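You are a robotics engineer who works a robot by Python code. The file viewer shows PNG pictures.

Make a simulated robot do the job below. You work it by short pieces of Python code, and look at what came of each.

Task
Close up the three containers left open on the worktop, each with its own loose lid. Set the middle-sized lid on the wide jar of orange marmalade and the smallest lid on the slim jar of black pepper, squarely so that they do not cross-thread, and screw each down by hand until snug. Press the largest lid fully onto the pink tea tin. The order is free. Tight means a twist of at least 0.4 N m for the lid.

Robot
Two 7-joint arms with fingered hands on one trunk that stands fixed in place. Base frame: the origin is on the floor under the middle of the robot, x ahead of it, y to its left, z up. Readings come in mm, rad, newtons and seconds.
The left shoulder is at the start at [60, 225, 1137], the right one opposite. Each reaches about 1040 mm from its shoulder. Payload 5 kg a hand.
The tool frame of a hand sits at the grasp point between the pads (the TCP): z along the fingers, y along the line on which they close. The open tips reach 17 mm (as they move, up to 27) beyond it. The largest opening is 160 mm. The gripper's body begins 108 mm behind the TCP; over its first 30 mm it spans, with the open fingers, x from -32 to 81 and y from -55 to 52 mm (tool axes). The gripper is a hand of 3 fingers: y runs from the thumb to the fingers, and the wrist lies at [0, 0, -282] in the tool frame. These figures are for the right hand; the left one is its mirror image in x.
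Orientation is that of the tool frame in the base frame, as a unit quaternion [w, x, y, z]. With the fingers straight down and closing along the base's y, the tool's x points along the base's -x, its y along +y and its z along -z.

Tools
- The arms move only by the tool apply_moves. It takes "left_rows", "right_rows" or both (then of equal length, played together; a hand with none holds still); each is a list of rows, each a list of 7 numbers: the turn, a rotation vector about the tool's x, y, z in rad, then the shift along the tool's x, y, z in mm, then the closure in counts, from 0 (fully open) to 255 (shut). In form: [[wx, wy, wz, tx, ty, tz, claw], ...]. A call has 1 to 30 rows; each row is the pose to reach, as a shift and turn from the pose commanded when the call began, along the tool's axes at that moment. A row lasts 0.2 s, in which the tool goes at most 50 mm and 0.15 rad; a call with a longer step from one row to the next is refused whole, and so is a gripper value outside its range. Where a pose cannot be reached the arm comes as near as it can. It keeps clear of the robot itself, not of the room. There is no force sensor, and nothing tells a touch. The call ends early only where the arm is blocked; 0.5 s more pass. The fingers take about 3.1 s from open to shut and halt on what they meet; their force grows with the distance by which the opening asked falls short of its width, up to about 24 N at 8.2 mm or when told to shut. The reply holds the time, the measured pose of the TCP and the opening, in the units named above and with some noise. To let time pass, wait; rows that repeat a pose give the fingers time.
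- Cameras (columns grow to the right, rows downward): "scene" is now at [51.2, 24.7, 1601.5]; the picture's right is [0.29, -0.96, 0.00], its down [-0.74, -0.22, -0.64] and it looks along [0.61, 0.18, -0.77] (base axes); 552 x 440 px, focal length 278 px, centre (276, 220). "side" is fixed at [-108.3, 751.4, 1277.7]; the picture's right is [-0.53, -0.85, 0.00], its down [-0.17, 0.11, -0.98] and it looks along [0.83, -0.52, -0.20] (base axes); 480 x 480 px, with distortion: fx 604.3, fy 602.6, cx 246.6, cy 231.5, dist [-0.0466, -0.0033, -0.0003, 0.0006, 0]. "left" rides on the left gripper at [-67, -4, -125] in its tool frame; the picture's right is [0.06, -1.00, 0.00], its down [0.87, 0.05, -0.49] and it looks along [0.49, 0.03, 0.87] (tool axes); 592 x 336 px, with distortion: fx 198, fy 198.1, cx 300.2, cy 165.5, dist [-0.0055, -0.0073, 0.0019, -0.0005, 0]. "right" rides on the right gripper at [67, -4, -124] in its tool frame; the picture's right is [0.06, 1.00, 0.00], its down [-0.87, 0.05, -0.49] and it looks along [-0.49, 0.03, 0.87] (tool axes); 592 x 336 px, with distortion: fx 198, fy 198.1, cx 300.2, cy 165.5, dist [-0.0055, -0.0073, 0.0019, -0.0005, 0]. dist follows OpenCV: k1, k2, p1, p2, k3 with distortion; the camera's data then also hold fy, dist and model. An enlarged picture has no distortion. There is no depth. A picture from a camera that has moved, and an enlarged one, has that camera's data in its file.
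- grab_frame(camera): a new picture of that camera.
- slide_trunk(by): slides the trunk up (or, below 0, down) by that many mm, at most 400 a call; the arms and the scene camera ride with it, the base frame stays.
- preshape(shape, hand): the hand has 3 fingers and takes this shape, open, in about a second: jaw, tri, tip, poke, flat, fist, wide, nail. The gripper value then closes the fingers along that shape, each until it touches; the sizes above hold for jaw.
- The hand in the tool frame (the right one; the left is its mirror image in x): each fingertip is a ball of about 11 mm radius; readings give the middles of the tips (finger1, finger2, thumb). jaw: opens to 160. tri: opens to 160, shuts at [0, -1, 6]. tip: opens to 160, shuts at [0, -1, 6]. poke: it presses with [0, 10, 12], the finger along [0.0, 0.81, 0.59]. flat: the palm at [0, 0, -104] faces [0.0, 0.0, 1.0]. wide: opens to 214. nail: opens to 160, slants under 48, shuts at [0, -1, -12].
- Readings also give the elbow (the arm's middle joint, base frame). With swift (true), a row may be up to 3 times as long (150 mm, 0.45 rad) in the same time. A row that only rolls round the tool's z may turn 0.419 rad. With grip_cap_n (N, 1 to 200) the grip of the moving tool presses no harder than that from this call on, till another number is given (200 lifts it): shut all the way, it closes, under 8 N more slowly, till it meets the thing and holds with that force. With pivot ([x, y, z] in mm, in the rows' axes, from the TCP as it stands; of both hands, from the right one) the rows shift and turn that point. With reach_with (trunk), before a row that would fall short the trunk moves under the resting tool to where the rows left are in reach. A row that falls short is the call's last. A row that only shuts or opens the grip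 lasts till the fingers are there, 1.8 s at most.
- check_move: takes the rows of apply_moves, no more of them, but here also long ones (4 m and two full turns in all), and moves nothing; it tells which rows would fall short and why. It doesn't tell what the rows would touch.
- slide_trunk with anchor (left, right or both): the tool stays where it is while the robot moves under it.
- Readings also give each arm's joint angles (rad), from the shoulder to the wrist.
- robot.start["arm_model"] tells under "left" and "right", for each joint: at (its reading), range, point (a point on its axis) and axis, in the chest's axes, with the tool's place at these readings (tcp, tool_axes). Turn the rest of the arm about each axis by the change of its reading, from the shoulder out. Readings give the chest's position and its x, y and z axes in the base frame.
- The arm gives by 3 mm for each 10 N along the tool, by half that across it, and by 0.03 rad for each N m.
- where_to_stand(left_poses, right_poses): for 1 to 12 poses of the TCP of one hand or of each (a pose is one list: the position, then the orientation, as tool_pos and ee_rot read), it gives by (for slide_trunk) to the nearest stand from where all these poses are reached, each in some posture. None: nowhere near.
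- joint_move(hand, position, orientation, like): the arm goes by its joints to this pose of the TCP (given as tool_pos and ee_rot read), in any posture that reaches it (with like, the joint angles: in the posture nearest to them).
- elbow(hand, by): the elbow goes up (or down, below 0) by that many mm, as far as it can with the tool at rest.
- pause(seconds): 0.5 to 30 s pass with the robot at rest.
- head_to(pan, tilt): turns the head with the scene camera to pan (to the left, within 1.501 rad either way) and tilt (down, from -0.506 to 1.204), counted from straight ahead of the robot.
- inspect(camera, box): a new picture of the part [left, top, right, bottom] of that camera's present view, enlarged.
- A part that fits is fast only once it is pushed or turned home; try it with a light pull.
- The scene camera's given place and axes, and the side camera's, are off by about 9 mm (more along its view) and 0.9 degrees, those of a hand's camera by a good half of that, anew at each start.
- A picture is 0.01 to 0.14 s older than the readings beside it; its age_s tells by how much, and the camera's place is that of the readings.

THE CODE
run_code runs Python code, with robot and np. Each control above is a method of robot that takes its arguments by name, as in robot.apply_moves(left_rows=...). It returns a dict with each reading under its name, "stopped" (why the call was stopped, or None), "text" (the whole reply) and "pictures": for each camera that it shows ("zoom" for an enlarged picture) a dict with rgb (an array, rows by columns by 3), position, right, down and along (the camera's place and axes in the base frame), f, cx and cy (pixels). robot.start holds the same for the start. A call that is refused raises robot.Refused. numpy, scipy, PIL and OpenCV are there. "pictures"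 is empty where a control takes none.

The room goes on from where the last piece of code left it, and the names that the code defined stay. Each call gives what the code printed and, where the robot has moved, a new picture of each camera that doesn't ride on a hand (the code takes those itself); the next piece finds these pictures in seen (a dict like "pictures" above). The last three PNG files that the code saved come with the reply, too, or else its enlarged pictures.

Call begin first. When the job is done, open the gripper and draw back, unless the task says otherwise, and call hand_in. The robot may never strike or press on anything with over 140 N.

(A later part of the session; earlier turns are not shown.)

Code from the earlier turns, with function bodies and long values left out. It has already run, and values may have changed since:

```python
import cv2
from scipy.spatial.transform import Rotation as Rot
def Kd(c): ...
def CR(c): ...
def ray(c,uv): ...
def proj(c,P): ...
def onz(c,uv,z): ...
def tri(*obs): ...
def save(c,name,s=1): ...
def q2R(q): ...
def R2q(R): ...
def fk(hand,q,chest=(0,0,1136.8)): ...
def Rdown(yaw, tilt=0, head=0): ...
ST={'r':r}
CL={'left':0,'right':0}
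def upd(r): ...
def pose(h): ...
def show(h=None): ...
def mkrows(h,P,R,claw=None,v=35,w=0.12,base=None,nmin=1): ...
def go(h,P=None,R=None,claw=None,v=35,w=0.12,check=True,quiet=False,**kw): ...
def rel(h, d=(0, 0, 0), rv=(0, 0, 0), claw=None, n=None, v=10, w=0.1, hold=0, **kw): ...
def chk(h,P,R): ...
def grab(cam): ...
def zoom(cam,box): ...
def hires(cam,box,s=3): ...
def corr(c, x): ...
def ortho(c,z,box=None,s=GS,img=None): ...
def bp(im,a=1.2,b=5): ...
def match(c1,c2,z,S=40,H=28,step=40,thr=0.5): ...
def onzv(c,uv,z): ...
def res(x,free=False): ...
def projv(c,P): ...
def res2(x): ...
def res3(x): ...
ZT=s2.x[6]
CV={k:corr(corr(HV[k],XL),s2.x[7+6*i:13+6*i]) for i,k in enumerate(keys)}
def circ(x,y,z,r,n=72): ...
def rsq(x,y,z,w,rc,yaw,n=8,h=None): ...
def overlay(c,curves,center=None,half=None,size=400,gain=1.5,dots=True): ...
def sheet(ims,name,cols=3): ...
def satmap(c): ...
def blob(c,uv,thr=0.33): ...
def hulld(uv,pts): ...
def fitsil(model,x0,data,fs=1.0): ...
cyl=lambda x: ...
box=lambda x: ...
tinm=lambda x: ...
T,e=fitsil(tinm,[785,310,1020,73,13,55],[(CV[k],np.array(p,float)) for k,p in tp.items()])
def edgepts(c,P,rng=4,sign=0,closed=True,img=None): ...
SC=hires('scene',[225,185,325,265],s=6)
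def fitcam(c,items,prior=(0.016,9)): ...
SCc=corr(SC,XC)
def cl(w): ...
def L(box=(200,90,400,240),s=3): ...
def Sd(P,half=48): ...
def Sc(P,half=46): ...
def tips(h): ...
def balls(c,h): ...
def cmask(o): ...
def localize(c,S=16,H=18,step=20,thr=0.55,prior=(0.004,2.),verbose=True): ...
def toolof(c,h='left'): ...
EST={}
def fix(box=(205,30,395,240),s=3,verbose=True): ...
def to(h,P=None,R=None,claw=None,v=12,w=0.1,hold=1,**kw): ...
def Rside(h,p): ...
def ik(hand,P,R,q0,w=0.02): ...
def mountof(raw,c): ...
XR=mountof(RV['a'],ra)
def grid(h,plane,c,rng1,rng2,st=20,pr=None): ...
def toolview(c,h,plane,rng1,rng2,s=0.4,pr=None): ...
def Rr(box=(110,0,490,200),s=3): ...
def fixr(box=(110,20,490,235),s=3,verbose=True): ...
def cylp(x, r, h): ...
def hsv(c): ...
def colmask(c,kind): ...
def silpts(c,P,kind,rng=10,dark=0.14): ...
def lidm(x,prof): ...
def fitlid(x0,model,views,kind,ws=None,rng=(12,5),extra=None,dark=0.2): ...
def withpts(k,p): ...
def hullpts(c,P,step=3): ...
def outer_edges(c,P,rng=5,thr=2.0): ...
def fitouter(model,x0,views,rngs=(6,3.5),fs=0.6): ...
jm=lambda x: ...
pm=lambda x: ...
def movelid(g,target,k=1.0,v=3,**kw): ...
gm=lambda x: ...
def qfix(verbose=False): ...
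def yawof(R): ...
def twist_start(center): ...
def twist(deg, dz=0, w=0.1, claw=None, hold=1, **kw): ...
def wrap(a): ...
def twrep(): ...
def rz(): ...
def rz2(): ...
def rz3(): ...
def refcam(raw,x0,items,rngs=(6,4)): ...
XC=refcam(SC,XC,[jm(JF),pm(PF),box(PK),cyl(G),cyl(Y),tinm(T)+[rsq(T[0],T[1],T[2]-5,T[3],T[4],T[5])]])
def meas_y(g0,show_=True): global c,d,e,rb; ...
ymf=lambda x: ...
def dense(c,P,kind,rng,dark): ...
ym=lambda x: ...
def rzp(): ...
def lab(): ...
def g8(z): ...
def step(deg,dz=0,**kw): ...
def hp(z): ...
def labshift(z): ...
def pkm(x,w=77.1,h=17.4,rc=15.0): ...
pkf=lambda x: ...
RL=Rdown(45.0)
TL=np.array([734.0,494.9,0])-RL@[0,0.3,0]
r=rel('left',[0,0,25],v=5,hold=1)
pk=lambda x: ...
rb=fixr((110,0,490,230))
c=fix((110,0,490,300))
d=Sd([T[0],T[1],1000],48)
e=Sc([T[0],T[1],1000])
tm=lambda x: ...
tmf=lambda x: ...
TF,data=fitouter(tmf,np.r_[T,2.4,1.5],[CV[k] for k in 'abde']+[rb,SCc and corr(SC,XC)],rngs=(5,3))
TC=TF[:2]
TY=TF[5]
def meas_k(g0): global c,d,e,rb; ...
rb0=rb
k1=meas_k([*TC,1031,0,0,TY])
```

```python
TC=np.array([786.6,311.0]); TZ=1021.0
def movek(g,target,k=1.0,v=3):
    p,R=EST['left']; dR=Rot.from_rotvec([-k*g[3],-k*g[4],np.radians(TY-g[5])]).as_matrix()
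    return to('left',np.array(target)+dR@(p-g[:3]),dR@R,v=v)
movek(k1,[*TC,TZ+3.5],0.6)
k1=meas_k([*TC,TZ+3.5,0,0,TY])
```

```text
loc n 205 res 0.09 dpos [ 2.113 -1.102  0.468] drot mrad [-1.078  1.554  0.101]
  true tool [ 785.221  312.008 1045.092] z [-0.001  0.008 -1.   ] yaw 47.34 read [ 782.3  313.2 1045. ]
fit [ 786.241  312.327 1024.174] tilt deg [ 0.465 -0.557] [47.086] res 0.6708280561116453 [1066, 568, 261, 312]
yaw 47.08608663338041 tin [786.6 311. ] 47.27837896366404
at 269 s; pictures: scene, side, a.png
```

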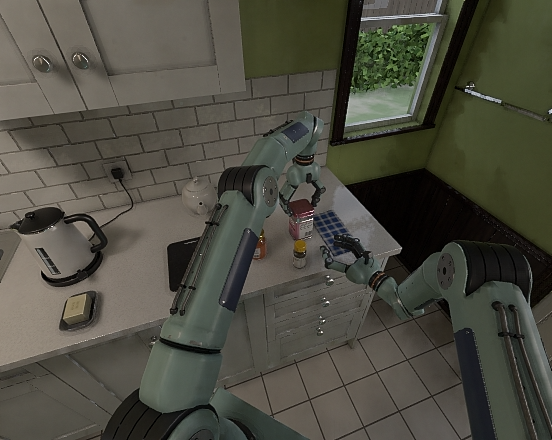

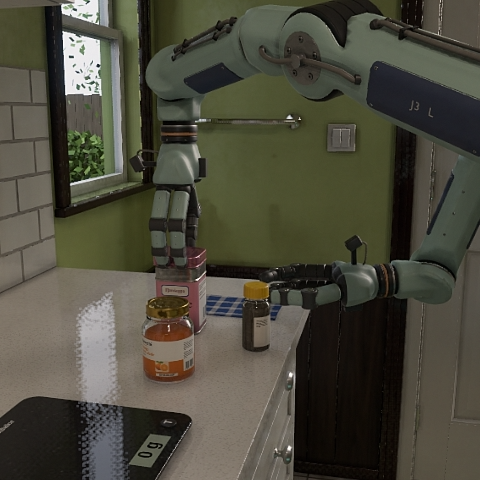

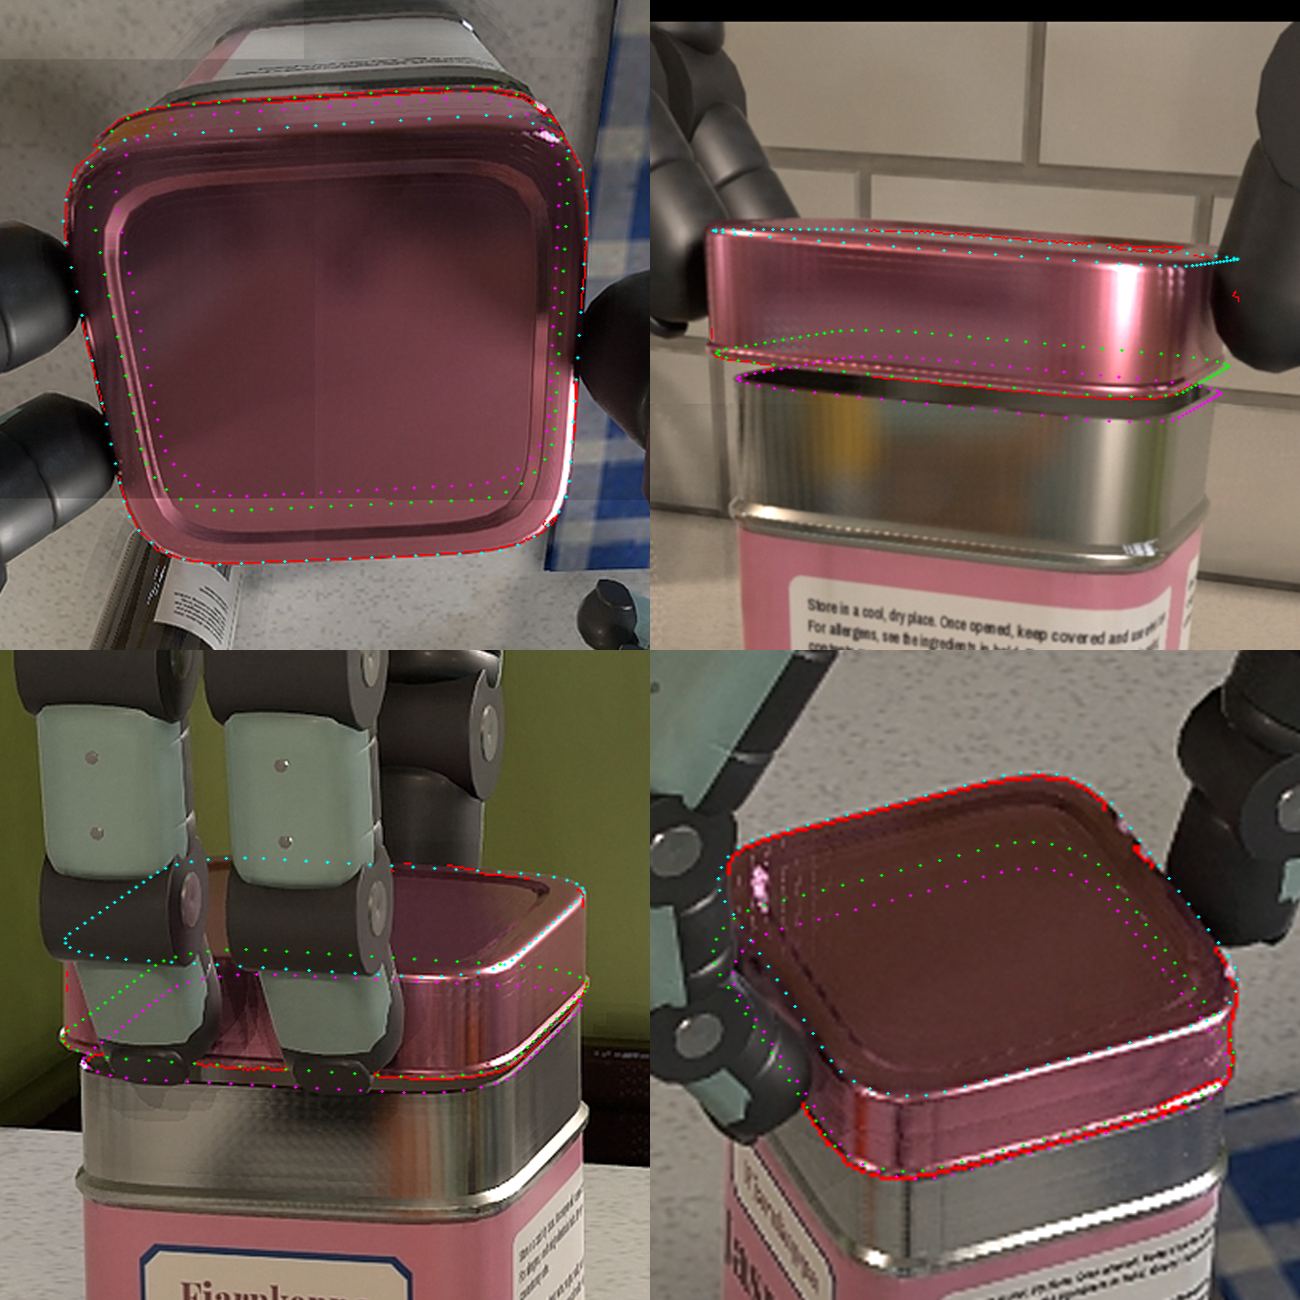

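```python
off=k1[:3]-EST['left'][0]; print(off)
def qfix2():
    c=localize(L((110,0,490,105),3),verbose=False); EST['left']=toolof(c); return c
for i in range(4):
    qfix2(); er=TC-(EST['left'][0]+off)[:2]; print('err',er,EST['left'][0][2]+off[2])
    if np.linalg.norm(er)<0.45: break
    rel('left',[*(0.7*er),0],hold=1)
qfix2(); p0=EST['left'][0].copy(); dz=0; ims=[]
for i in range(10):
    rel('left',[0,0,-2],hold=1); dz-=2; qfix2(); p,R=EST['left']; lag=p[2]-p0[2]-dz
    print(dz,'lid',p+off,R[:,2],'lag',round(lag,2),ST['r']['left_opening']); ims.append(zoom('right',[240,30,360,110])['rgb'])
    if lag>1.6: break
k1=meas_k([*TC,p[2]+off[2],0,0,TY])
```

```text
[  1.021   0.319 -20.918]
err [ 0.536 -1.185] 1023.9810178167859
err [-0.383  0.053] 1023.7390161010801
-2 lid [ 786.62   310.558 1021.993] [ 0.001  0.009 -1.   ] lag 0.28 76.1
-4 lid [ 786.985  310.779 1019.811] [ 0.     0.009 -1.   ] lag 0.1 76.1
-6 lid [ 787.08   310.917 1018.28 ] [-0.     0.009 -1.   ] lag 0.57 76.1
-8 lid [ 786.145  310.475 1016.139] [ 0.    0.01 -1.  ] lag 0.43 76.1
-10 lid [ 786.385  310.651 1013.645] [ 0.    0.01 -1.  ] lag -0.07 76.1
-12 lid [ 786.716  310.831 1011.983] [-0.    0.01 -1.  ] lag 0.27 76.1
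-14 lid [ 786.835  310.921 1009.305] [-0.    0.01 -1.  ] lag -0.41 76.1
-16 lid [ 786.865  311.009 1006.862] [-0.001  0.009 -1.   ] lag -0.85 76.1
-18 lid [ 786.904  311.016 1005.388] [-0.     0.009 -1.   ] lag -0.33 76.1
-20 lid [ 786.979  311.016 1004.687] [ 0.001  0.009 -1.   ] lag 0.97 76.0
loc n 194 res 0.09 dpos [ 0.687 -1.428  0.609] drot mrad [ 0.81  -1.384  0.326]
  true tool [ 786.09   310.854 1025.839] z [-0.     0.007 -1.   ] yaw 47.35 read [ 782.1  309.9 1026.7]
fit [ 786.787  310.668 1004.707] tilt deg [-0.793  0.361] [47.205] res 0.6484364106501687 [1114, 516, 214, 306]
yaw 47.20457840581696 tin [786.6 311. ] 47.27837896366404
at 275 s; pictures: scene, side, a.png
```

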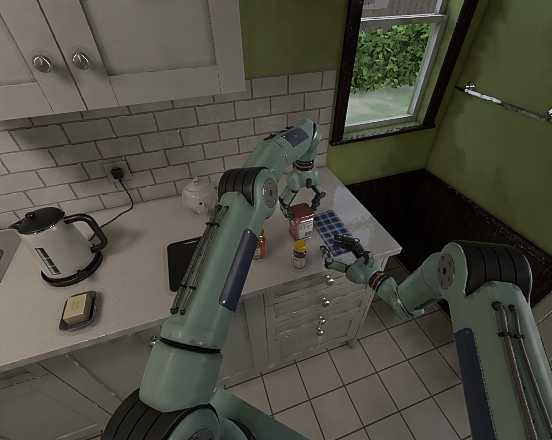

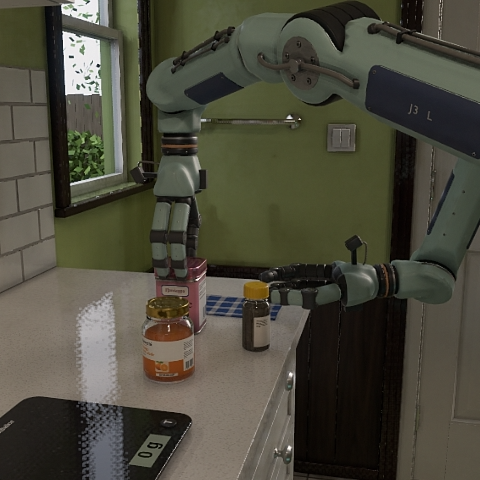

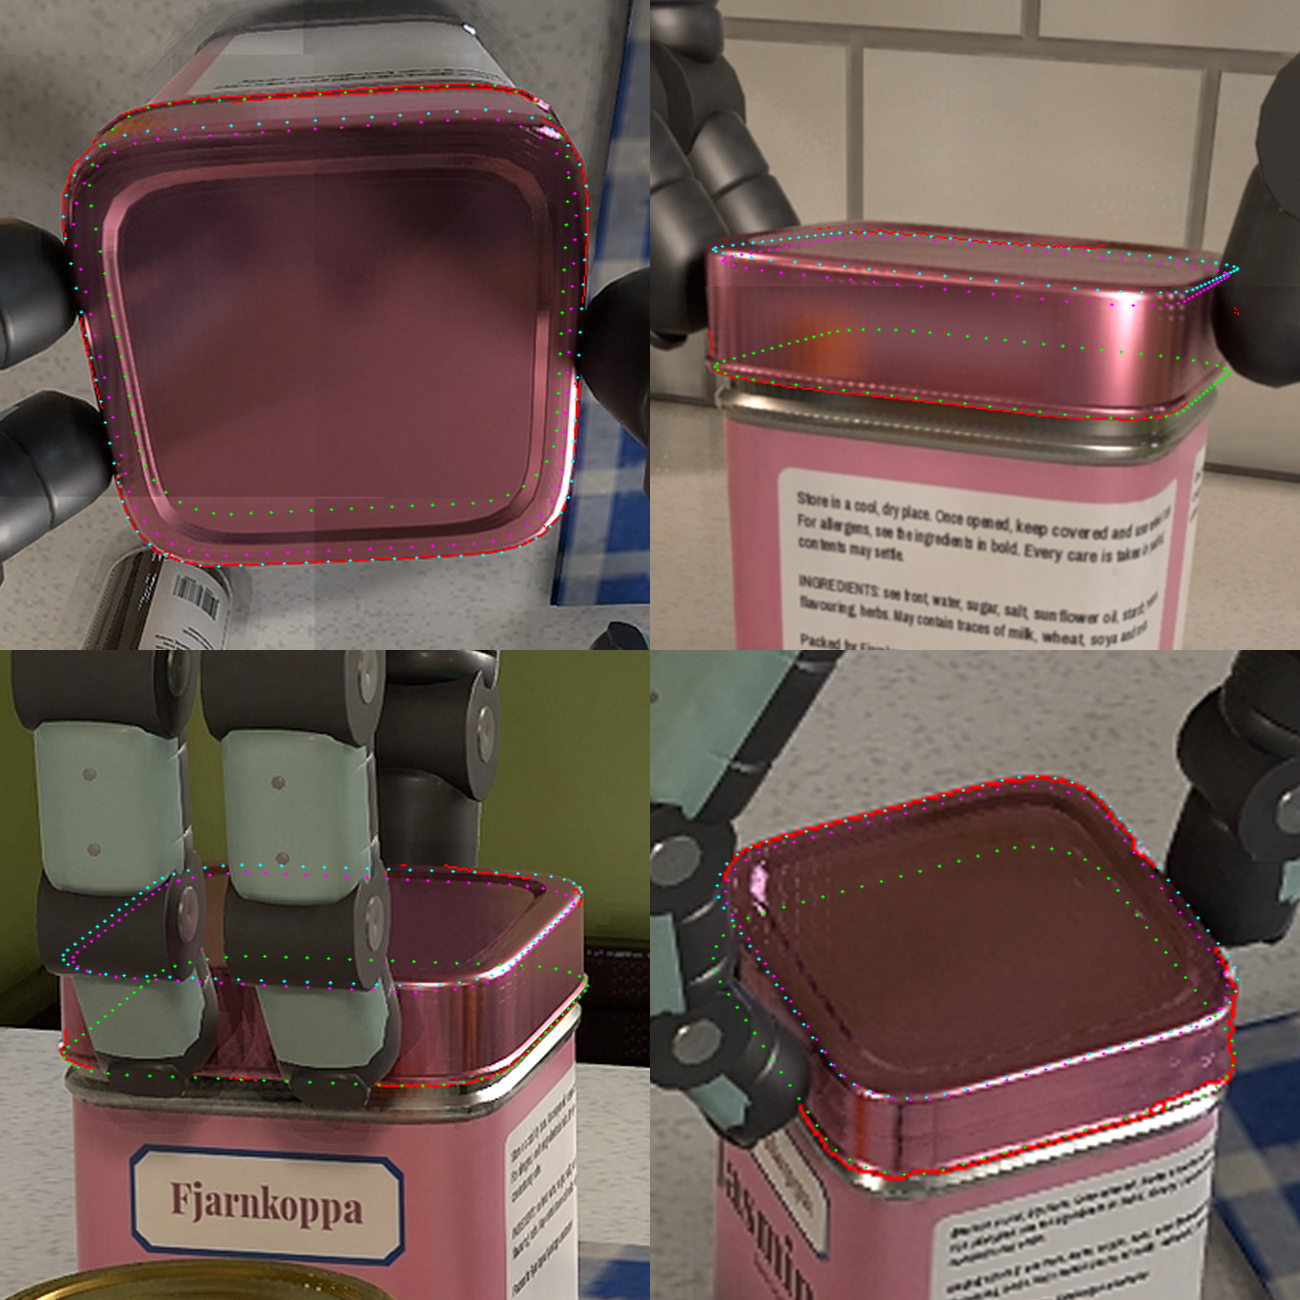

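```python
def gap(): return zoom('right',[252,55,351,111])
g_0=gap(); ims=[g_0['rgb']]
rel('left',claw=255,hold=1,grip_cap_n=200)
for i in range(3):
    rel('left',[0,0,-2],hold=1); dz-=2; qfix2(); p,R=EST['left']; lag=p[2]-p0[2]-dz
    print(dz,'lid',p+off,R[:,2],'lag',round(lag,2),ST['r']['left_opening'],ST['r']['left_fingertips']); ims.append(gap()['rgb'])
sheet(ims,'a.png',2)
```

```text
-22 lid [ 786.641  310.989 1004.592] [ 0.003  0.011 -1.   ] lag 2.88 74.8 [[-15.5, 46.6, 5.8], [14.4, 48.2, 6.2], [-0.8, -50.3, 5.9]]
-24 lid [ 786.824  311.03  1004.358] [ 0.004  0.011 -1.   ] lag 4.64 74.8 [[-15.5, 46.6, 5.8], [14.4, 48.2, 6.2], [-0.8, -50.3, 5.9]]
-26 lid [ 786.629  310.999 1004.165] [ 0.006  0.012 -1.   ] lag 6.45 74.7 [[-15.5, 46.6, 5.8], [14.9, 46.4, 6.3], [-0.8, -50.3, 5.9]]
at 277 s; pictures: scene, side, a.png
```

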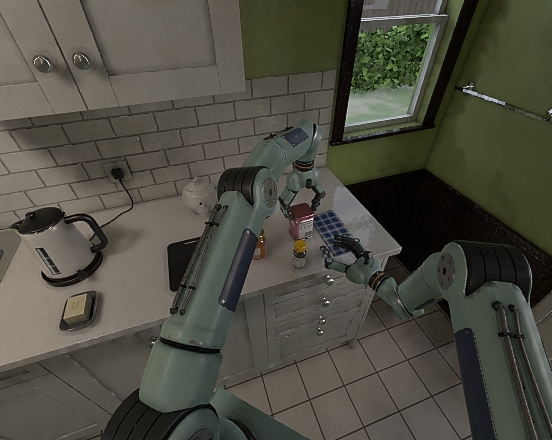

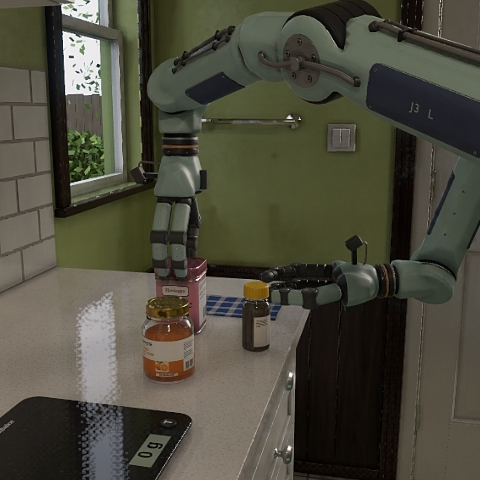

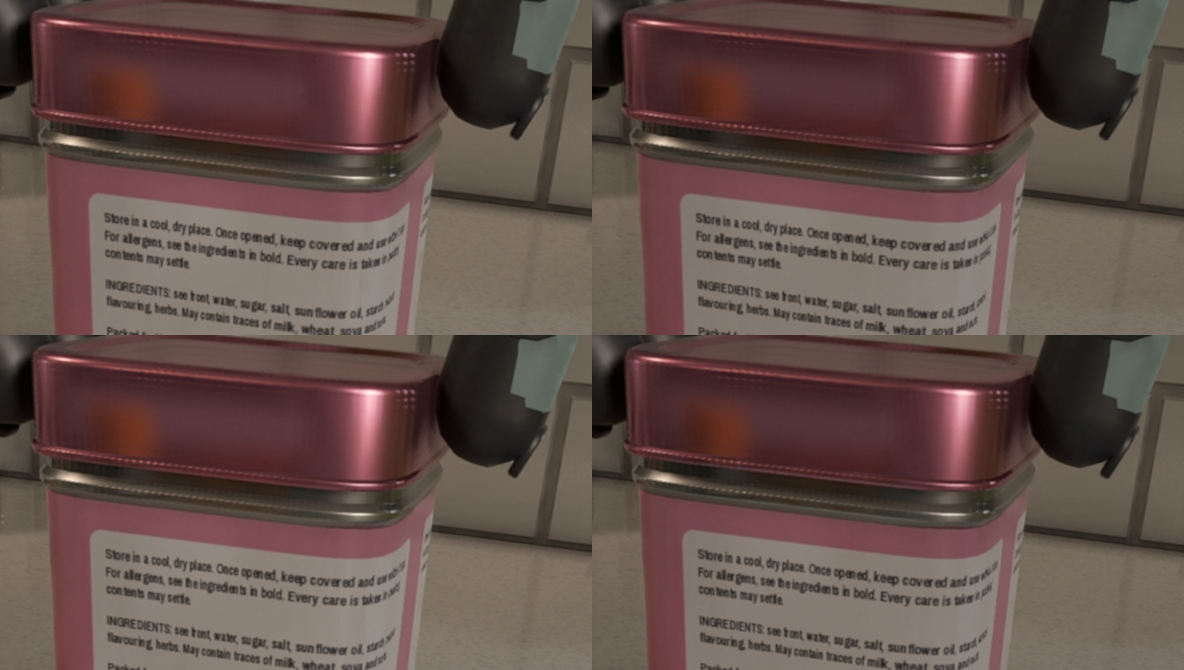

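```python
rel('left',[0,0,6],v=3,hold=1); g_1=gap()
rel('left',claw=cl(82),hold=1); rel('left',claw=cl(96),hold=1); g_2=gap()
rel('left',[0,0,34],v=8); c=fix((110,0,490,300)); 
k1=meas_k([*TC,1004.7,0,0,TY])
r=upd(robot.preshape(shape='fist',hand='left')); print(r['text'])
z=corr(hires('right',[200,0,400,112],3),XR); d=Sd([*TC,1060],60)
sheet([g_1['rgb'],g_2['rgb']],'b.png',2); save(d,'c.png',1.3)
```

```text
loc n 276 res 0.09 dpos [ 2.057 -0.632  0.678] drot mrad [ 0.047 -0.336  1.485]
  true tool [ 785.928  311.816 1059.157] z [ 0.     0.008 -1.   ] yaw 47.39 read [ 784.3  311.8 1058.9]
loc n 290 res 0.08 dpos [ 2.079 -0.629  0.677] drot mrad [ 0.04  -0.272  1.5  ]
  true tool [ 785.943  311.818 1059.159] z [ 0.     0.008 -1.   ] yaw 47.39 read [ 784.3  311.8 1058.9]
fit [ 786.168  310.669 1004.773] tilt deg [-0.752  0.499] [47.191] res 0.5910136448763978 [1154, 614, 387, 364]
yaw 47.1913715130262 tin [786.6 311. ] 47.27837896366404
time: 283.4
left_tool_pos: [784.5, 311.5, 1058.4]
left_ee_rot: [0.001, -0.402, 0.915, 0.003]
left_opening: 0.1
left_shape: fist
left_fingertips: [[-14.2, -38.5, -25.1], [14.7, -38.5, -25.2], [-0.2, 4.8, -6.9]]
left_joint angles: [0.009, 1.056, -0.106, 0.616, -0.805, 1.751, 1.826]
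left_elbow: [427.7, 288.1, 1342.7]
right_tool_pos: [716.8, 170.7, 971.3]
right_ee_rot: [-0.35, 0.628, 0.375, 0.585]
right_opening: 40.4
right_shape: jaw
right_fingertips: [[14.8, 30.2, 6.6], [-14.0, 30.7, 5.5], [0.3, -31.6, 4.9]]
right_joint angles: [-0.4, 1.3, -0.361, 1.609, -0.408, -1.51, 2.281]
right_elbow: [431.7, -117.9, 1306.1]
trunk travel left (down, up): [-580.0, 10.0]
chest position: [-0.5, 1.2, 1191.9]
chest axes: [[1.0, 0.0, -0.0001], [0.0, 1.0, -0.0001], [0.0001, 0.0001, 1.0]]
head pan, tilt: [0.45, 0.723]
at 283 s; pictures: scene, side, a.png, b.png, c.png
```

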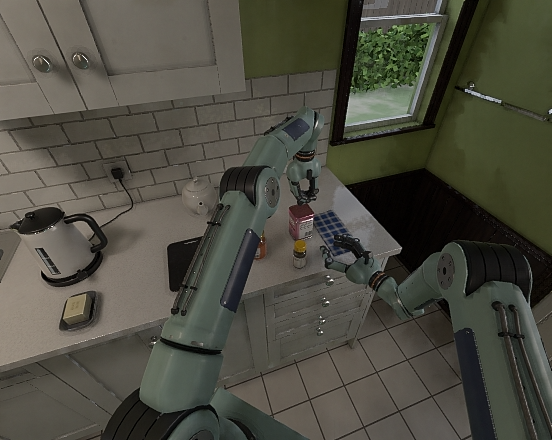

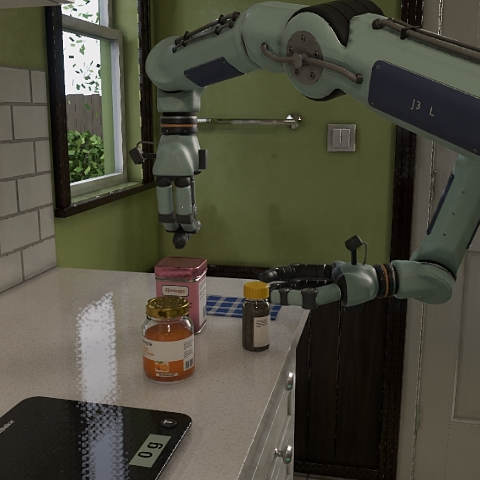

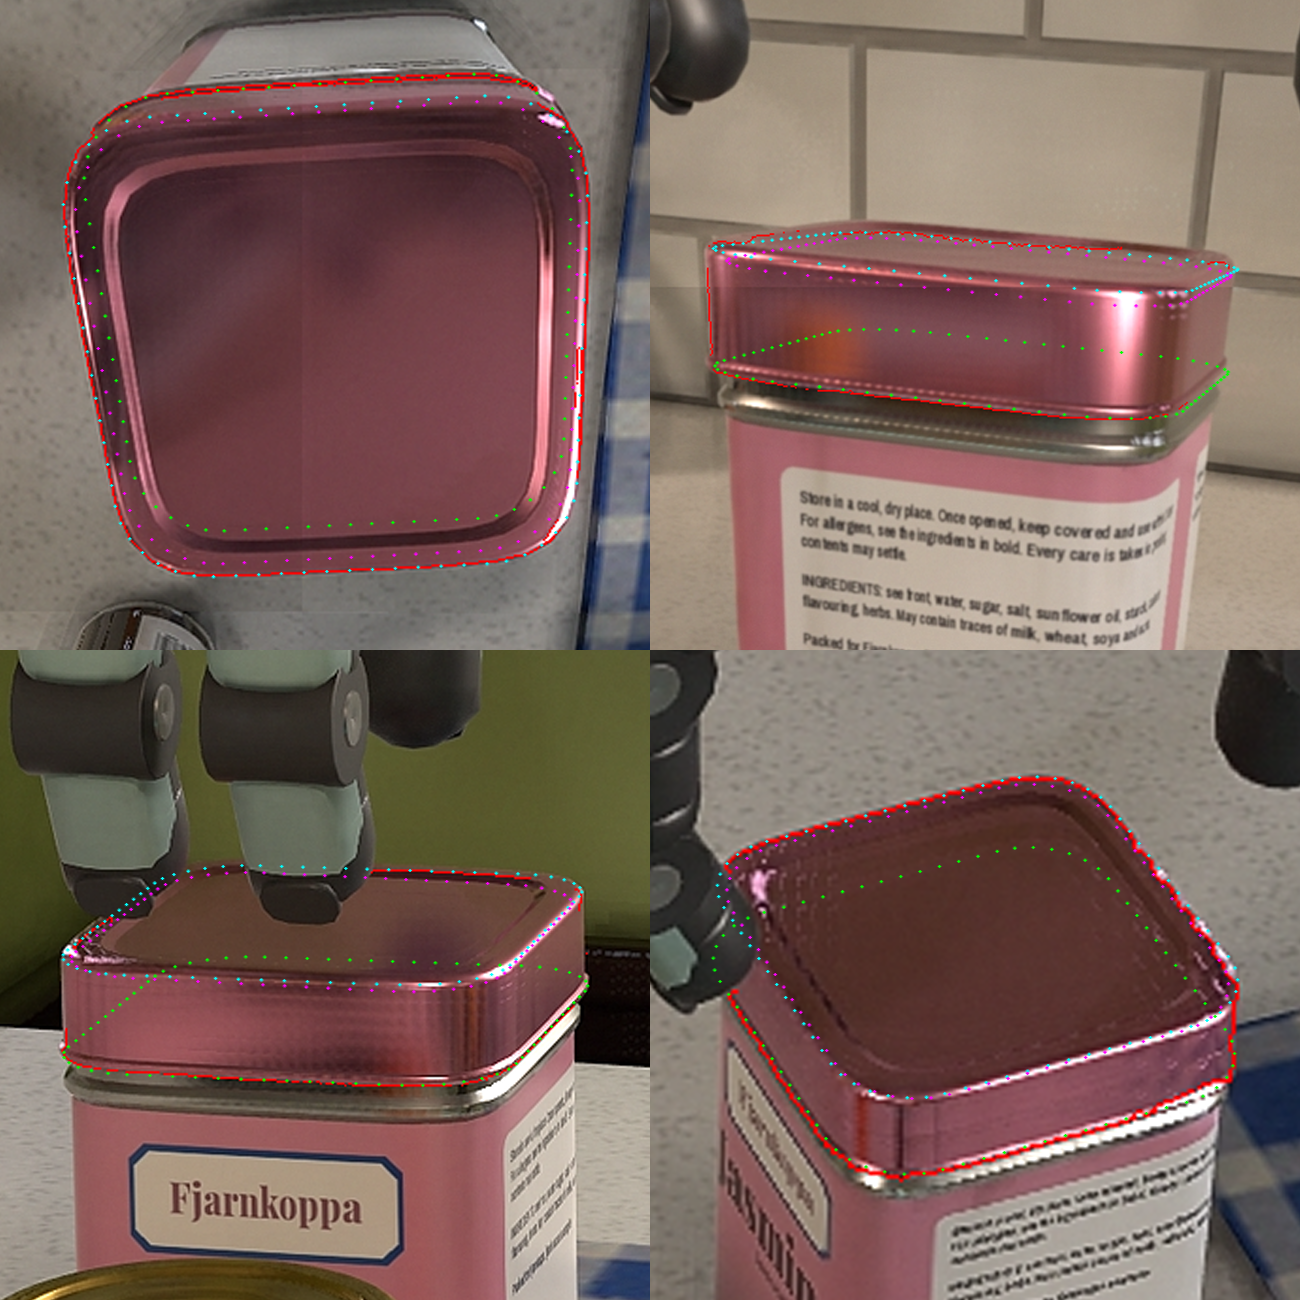

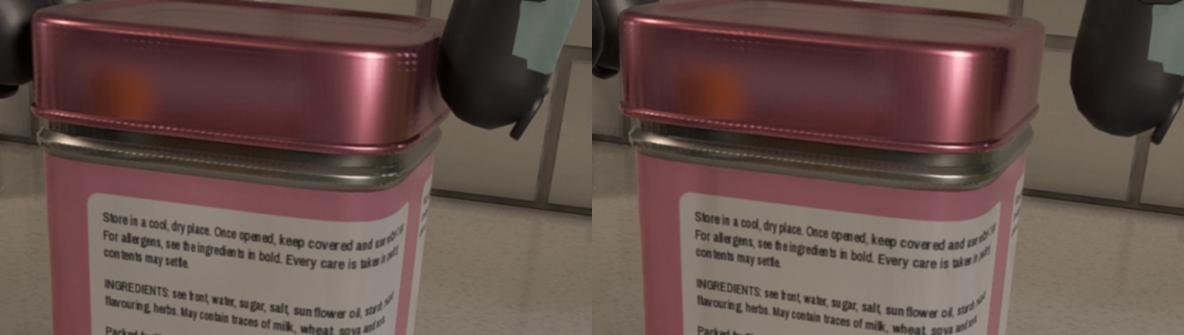

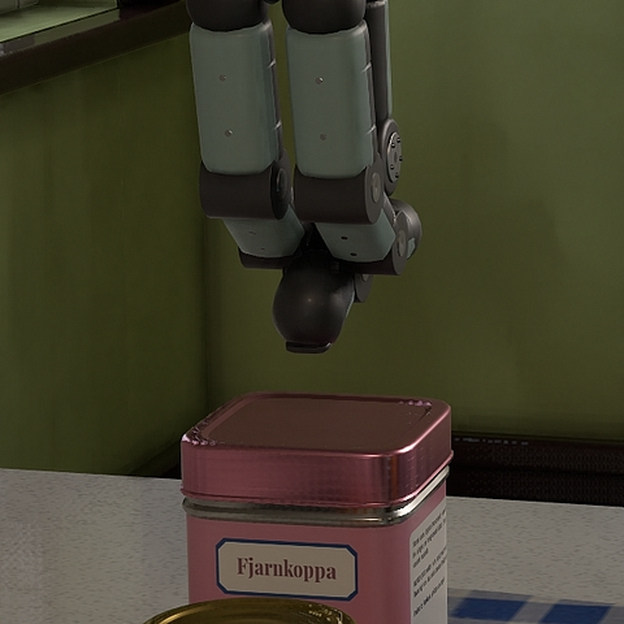

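```python
CL['left']=0
qfix2(); RT=Rdown(47.3); P0=np.array([*TC,1036])-RT@[0,6,0]
to('left',P0,RT,v=6); qfix2(); print(EST['left'][0]); to('left',P0,RT); qfix2(); p0=EST['left'][0].copy(); print(p0); dz=0
def gap2(): return zoom('right',[245,30,365,115])
ims=[gap2()['rgb']]
for i in range(8):
    rel('left',[0,0,-3],hold=1); dz-=3; qfix2(); p,R=EST['left']; lag=p[2]-p0[2]-dz
    print(dz,p,R[:,2],'lag',round(lag,2),ST['r']['left_fingertips'][2],ST['r']['stopped']); ims.append(gap2()['rgb'])
    if lag>12 or ST['r']['stopped']: break
sheet(ims,'a.png',3)
```

```text
[ 790.329  306.055 1035.443]
[ 791.056  306.542 1036.2  ]
-3 [ 791.589  306.695 1033.413] [-0.004 -0.002 -1.   ] lag 0.21 [0.0, 4.3, -9.8] None
-6 [ 791.836  306.774 1030.807] [-0.004 -0.002 -1.   ] lag 0.61 [0.0, 4.3, -9.8] None
-9 [ 791.555  306.706 1027.463] [-0.004 -0.002 -1.   ] lag 0.26 [-0.5, 2.2, -10.4] None
-12 [ 792.368  305.823 1026.318] [-0.002 -0.001 -1.   ] lag 2.12 [-0.5, 2.2, -10.4] None
-15 [ 792.375  305.436 1027.673] [ 0.001  0.    -1.   ] lag 6.47 [-0.6, 4.5, -9.5] None
-18 [ 791.99   305.916 1027.825] [ 0.003 -0.    -1.   ] lag 9.62 [-0.6, 4.5, -9.5] None
-21 [ 792.591  305.37  1026.649] [ 0.005 -0.001 -1.   ] lag 11.45 [0.2, 5.6, -9.5] None
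-24 [ 793.044  304.846 1025.363] [ 0.006  0.    -1.   ] lag 13.16 [0.4, 6.2, -10.8] None
at 293 s; pictures: scene, side, a.png
```

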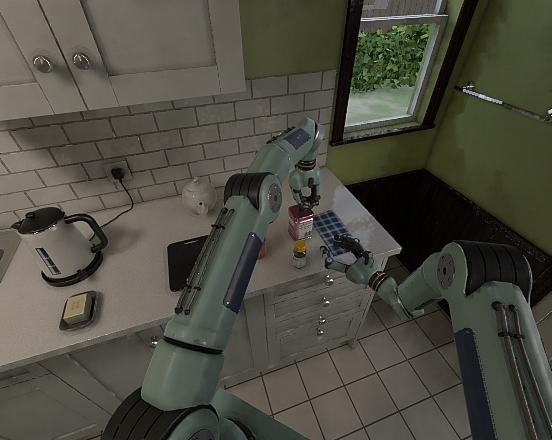

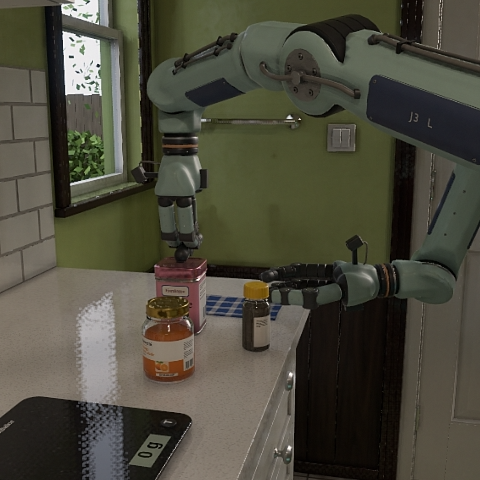

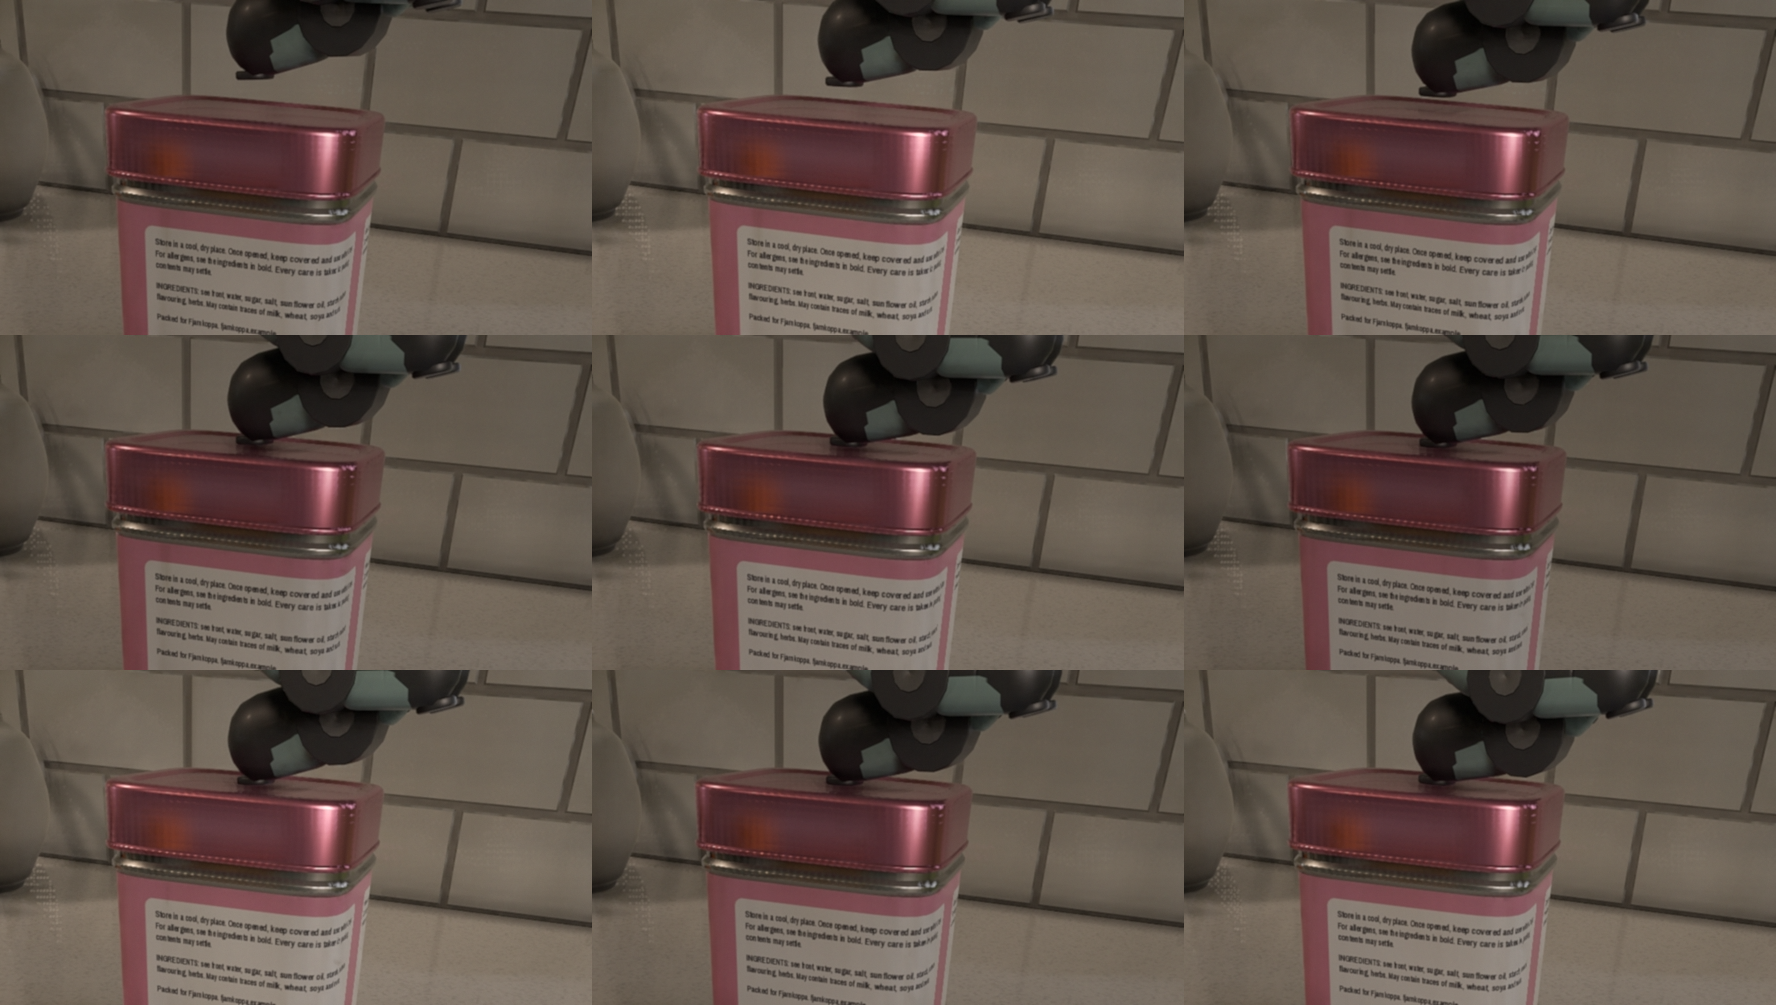

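```python
for i in range(2):
    rel('left',[0,0,-3],hold=2); dz-=3; qfix2(); p,R=EST['left']; lag=p[2]-p0[2]-dz
    print(dz,p,R[:,2],'lag',round(lag,2),ST['r']['left_fingertips'][2],ST['r']['stopped'])
    if ST['r']['stopped']: break
g_3=gap()
rel('left',[0,0,-dz+14],v=5); g_4=gap()
def prof(z): 
    a=np.asarray(z['rgb']).astype(float)[:,180:260].mean(1); return a
import matplotlib; matplotlib.use('Agg'); import matplotlib.pyplot as plt
sheet([g['rgb'] for g in (g_0,g_2,g_3,g_4)],'a.png',2)
for g in (g_0,g_1,g_2,g_3,g_4):
    a=np.asarray(g['rgb']).astype(np.float32); b=np.asarray(g_0['rgb']).astype(np.float32)
    def sh(r0,r1):
        return np.round(cv2.phaseCorrelate(b[r0:r1,60:400].mean(2),a[r0:r1,60:400].mean(2),cv2.createHanningWindow((340,r1-r0),cv2.CV_32F))[0],2)
    print('lid',sh(0,110),'tin',sh(190,330))
```

```text
-27 [ 793.543  304.387 1025.04 ] [ 0.007  0.    -1.   ] lag 15.84 [1.1, 6.1, -12.2] None
-30 [ 793.308  304.19  1023.661] [ 0.008  0.001 -1.   ] lag 17.46 [0.4, 7.7, -13.0] None
Traceback (most recent call last):
  File "code70", line 10, in <module>
    import matplotlib; matplotlib.use('Agg'); import matplotlib.pyplot as plt
    ^^^^^^^^^^^^^^^^^
ModuleNotFoundError: No module named 'matplotlib'
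at 297 s; pictures: scene, side, 1009_zoom.png, 1010_zoom.png, 1012_zoom.png
```

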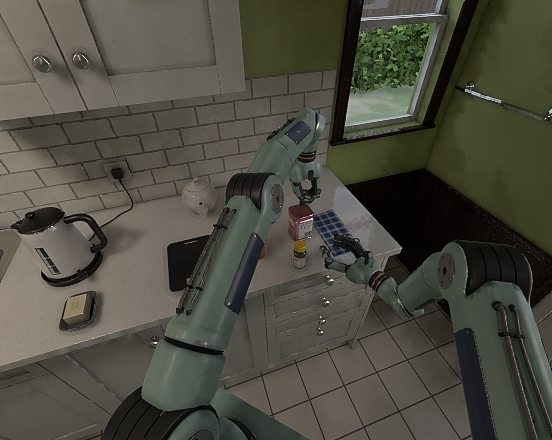

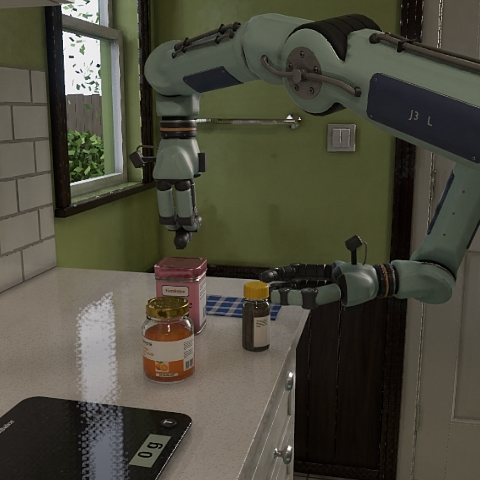

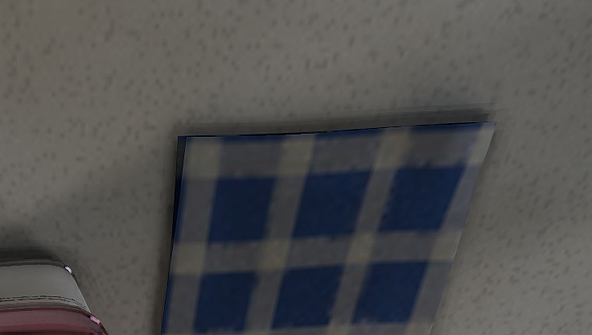

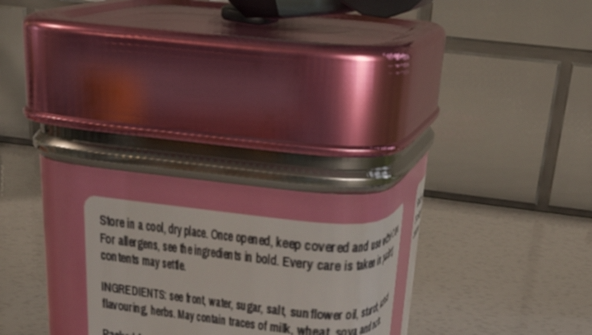

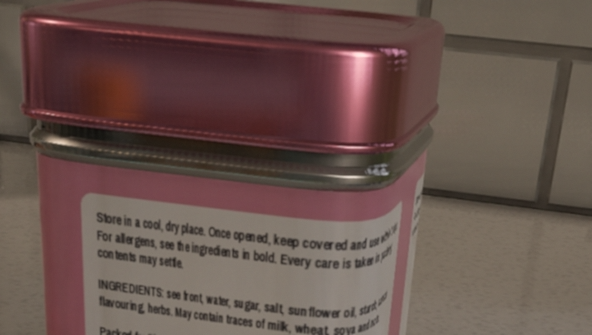

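```python
def shifts(g,ref):
    a=np.asarray(g['rgb']).astype(np.float32); b=np.asarray(ref['rgb']).astype(np.float32)
    sh=lambda r0,r1: np.round(cv2.phaseCorrelate(b[r0:r1,20:440].mean(2),a[r0:r1,20:440].mean(2),cv2.createHanningWindow((420,r1-r0),cv2.CV_32F))[0],2)
    return 'lid',sh(0,130),'tin',sh(180,330)
for g in (g_1,g_2,g_3,g_4): print(shifts(g,g_0))
rel('left',[0,0,12],v=6)
r=upd(robot.preshape(shape='jaw',hand='left')); CL['left']=0
rel('left',claw=cl(96),hold=1)
k1=meas_k([*TC,1004.7,0,0,TY])
RT=Rdown(k1[5]); P0=np.r_[k1[:2]-[1.0,0.3],1026.0]
to('left',P0+[0,0,8],RT,v=8); qfix2(); to('left',P0,RT,v=4); qfix2(); print(EST['left'][0],P0)
r=rel('left',claw=255,hold=3,grip_cap_n=5); r=upd(robot.pause(seconds=0.6)); r=rel('left',claw=255,hold=2,grip_cap_n=12); print(r['left_opening'])
def tinv(): return zoom('right',[215,40,395,175])
ims=[tinv()['rgb']]; g_5=gap()
for i in range(3):
    rel('left',[0,0,1.7],hold=2); qfix2(); print(EST['left'][0],shifts(gap(),g_5)); ims.append(tinv()['rgb'])
sheet(ims,'b.png',2)
```

```text
('lid', array([1.75, 0.36]), 'tin', array([-1.02, -0.36]))
('lid', array([-4.92, -0.92]), 'tin', array([-1.01, -0.98]))
('lid', array([-7.97,  3.38]), 'tin', array([-4.37,  1.84]))
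('lid', array([-9.13, -0.62]), 'tin', array([-6.87, -0.5 ]))
loc n 218 res 0.09 dpos [ 2.954 -0.807 -0.106] drot mrad [-0.189 -1.389  0.428]
  true tool [ 792.099  307.034 1063.3  ] z [-0.005 -0.003 -1.   ] yaw 47.38 read [ 789.8  307.  1062.8]
fit [ 784.223  311.92  1005.02 ] tilt deg [-0.779  0.489] [47.108] res 0.5294389451634117 [684, 535, 479, 368]
yaw 47.108092738422066 tin [786.6 311. ] 47.27837896366404
[ 782.949  310.56  1032.003] [ 783.223  311.62  1026.   ]
0.1
[ 782.078  311.262 1037.19 ] ('lid', array([-1.15, -0.29]), 'tin', array([-1.09, -0.71]))
[ 781.874  311.544 1037.56 ] ('lid', array([-1.44, -1.37]), 'tin', array([-1.65, -1.41]))
[ 781.63   311.773 1037.902] ('lid', array([-1.64, -1.9 ]), 'tin', array([-1.83, -1.84]))
at 347 s; pictures: scene, side, a.png, b.png
```

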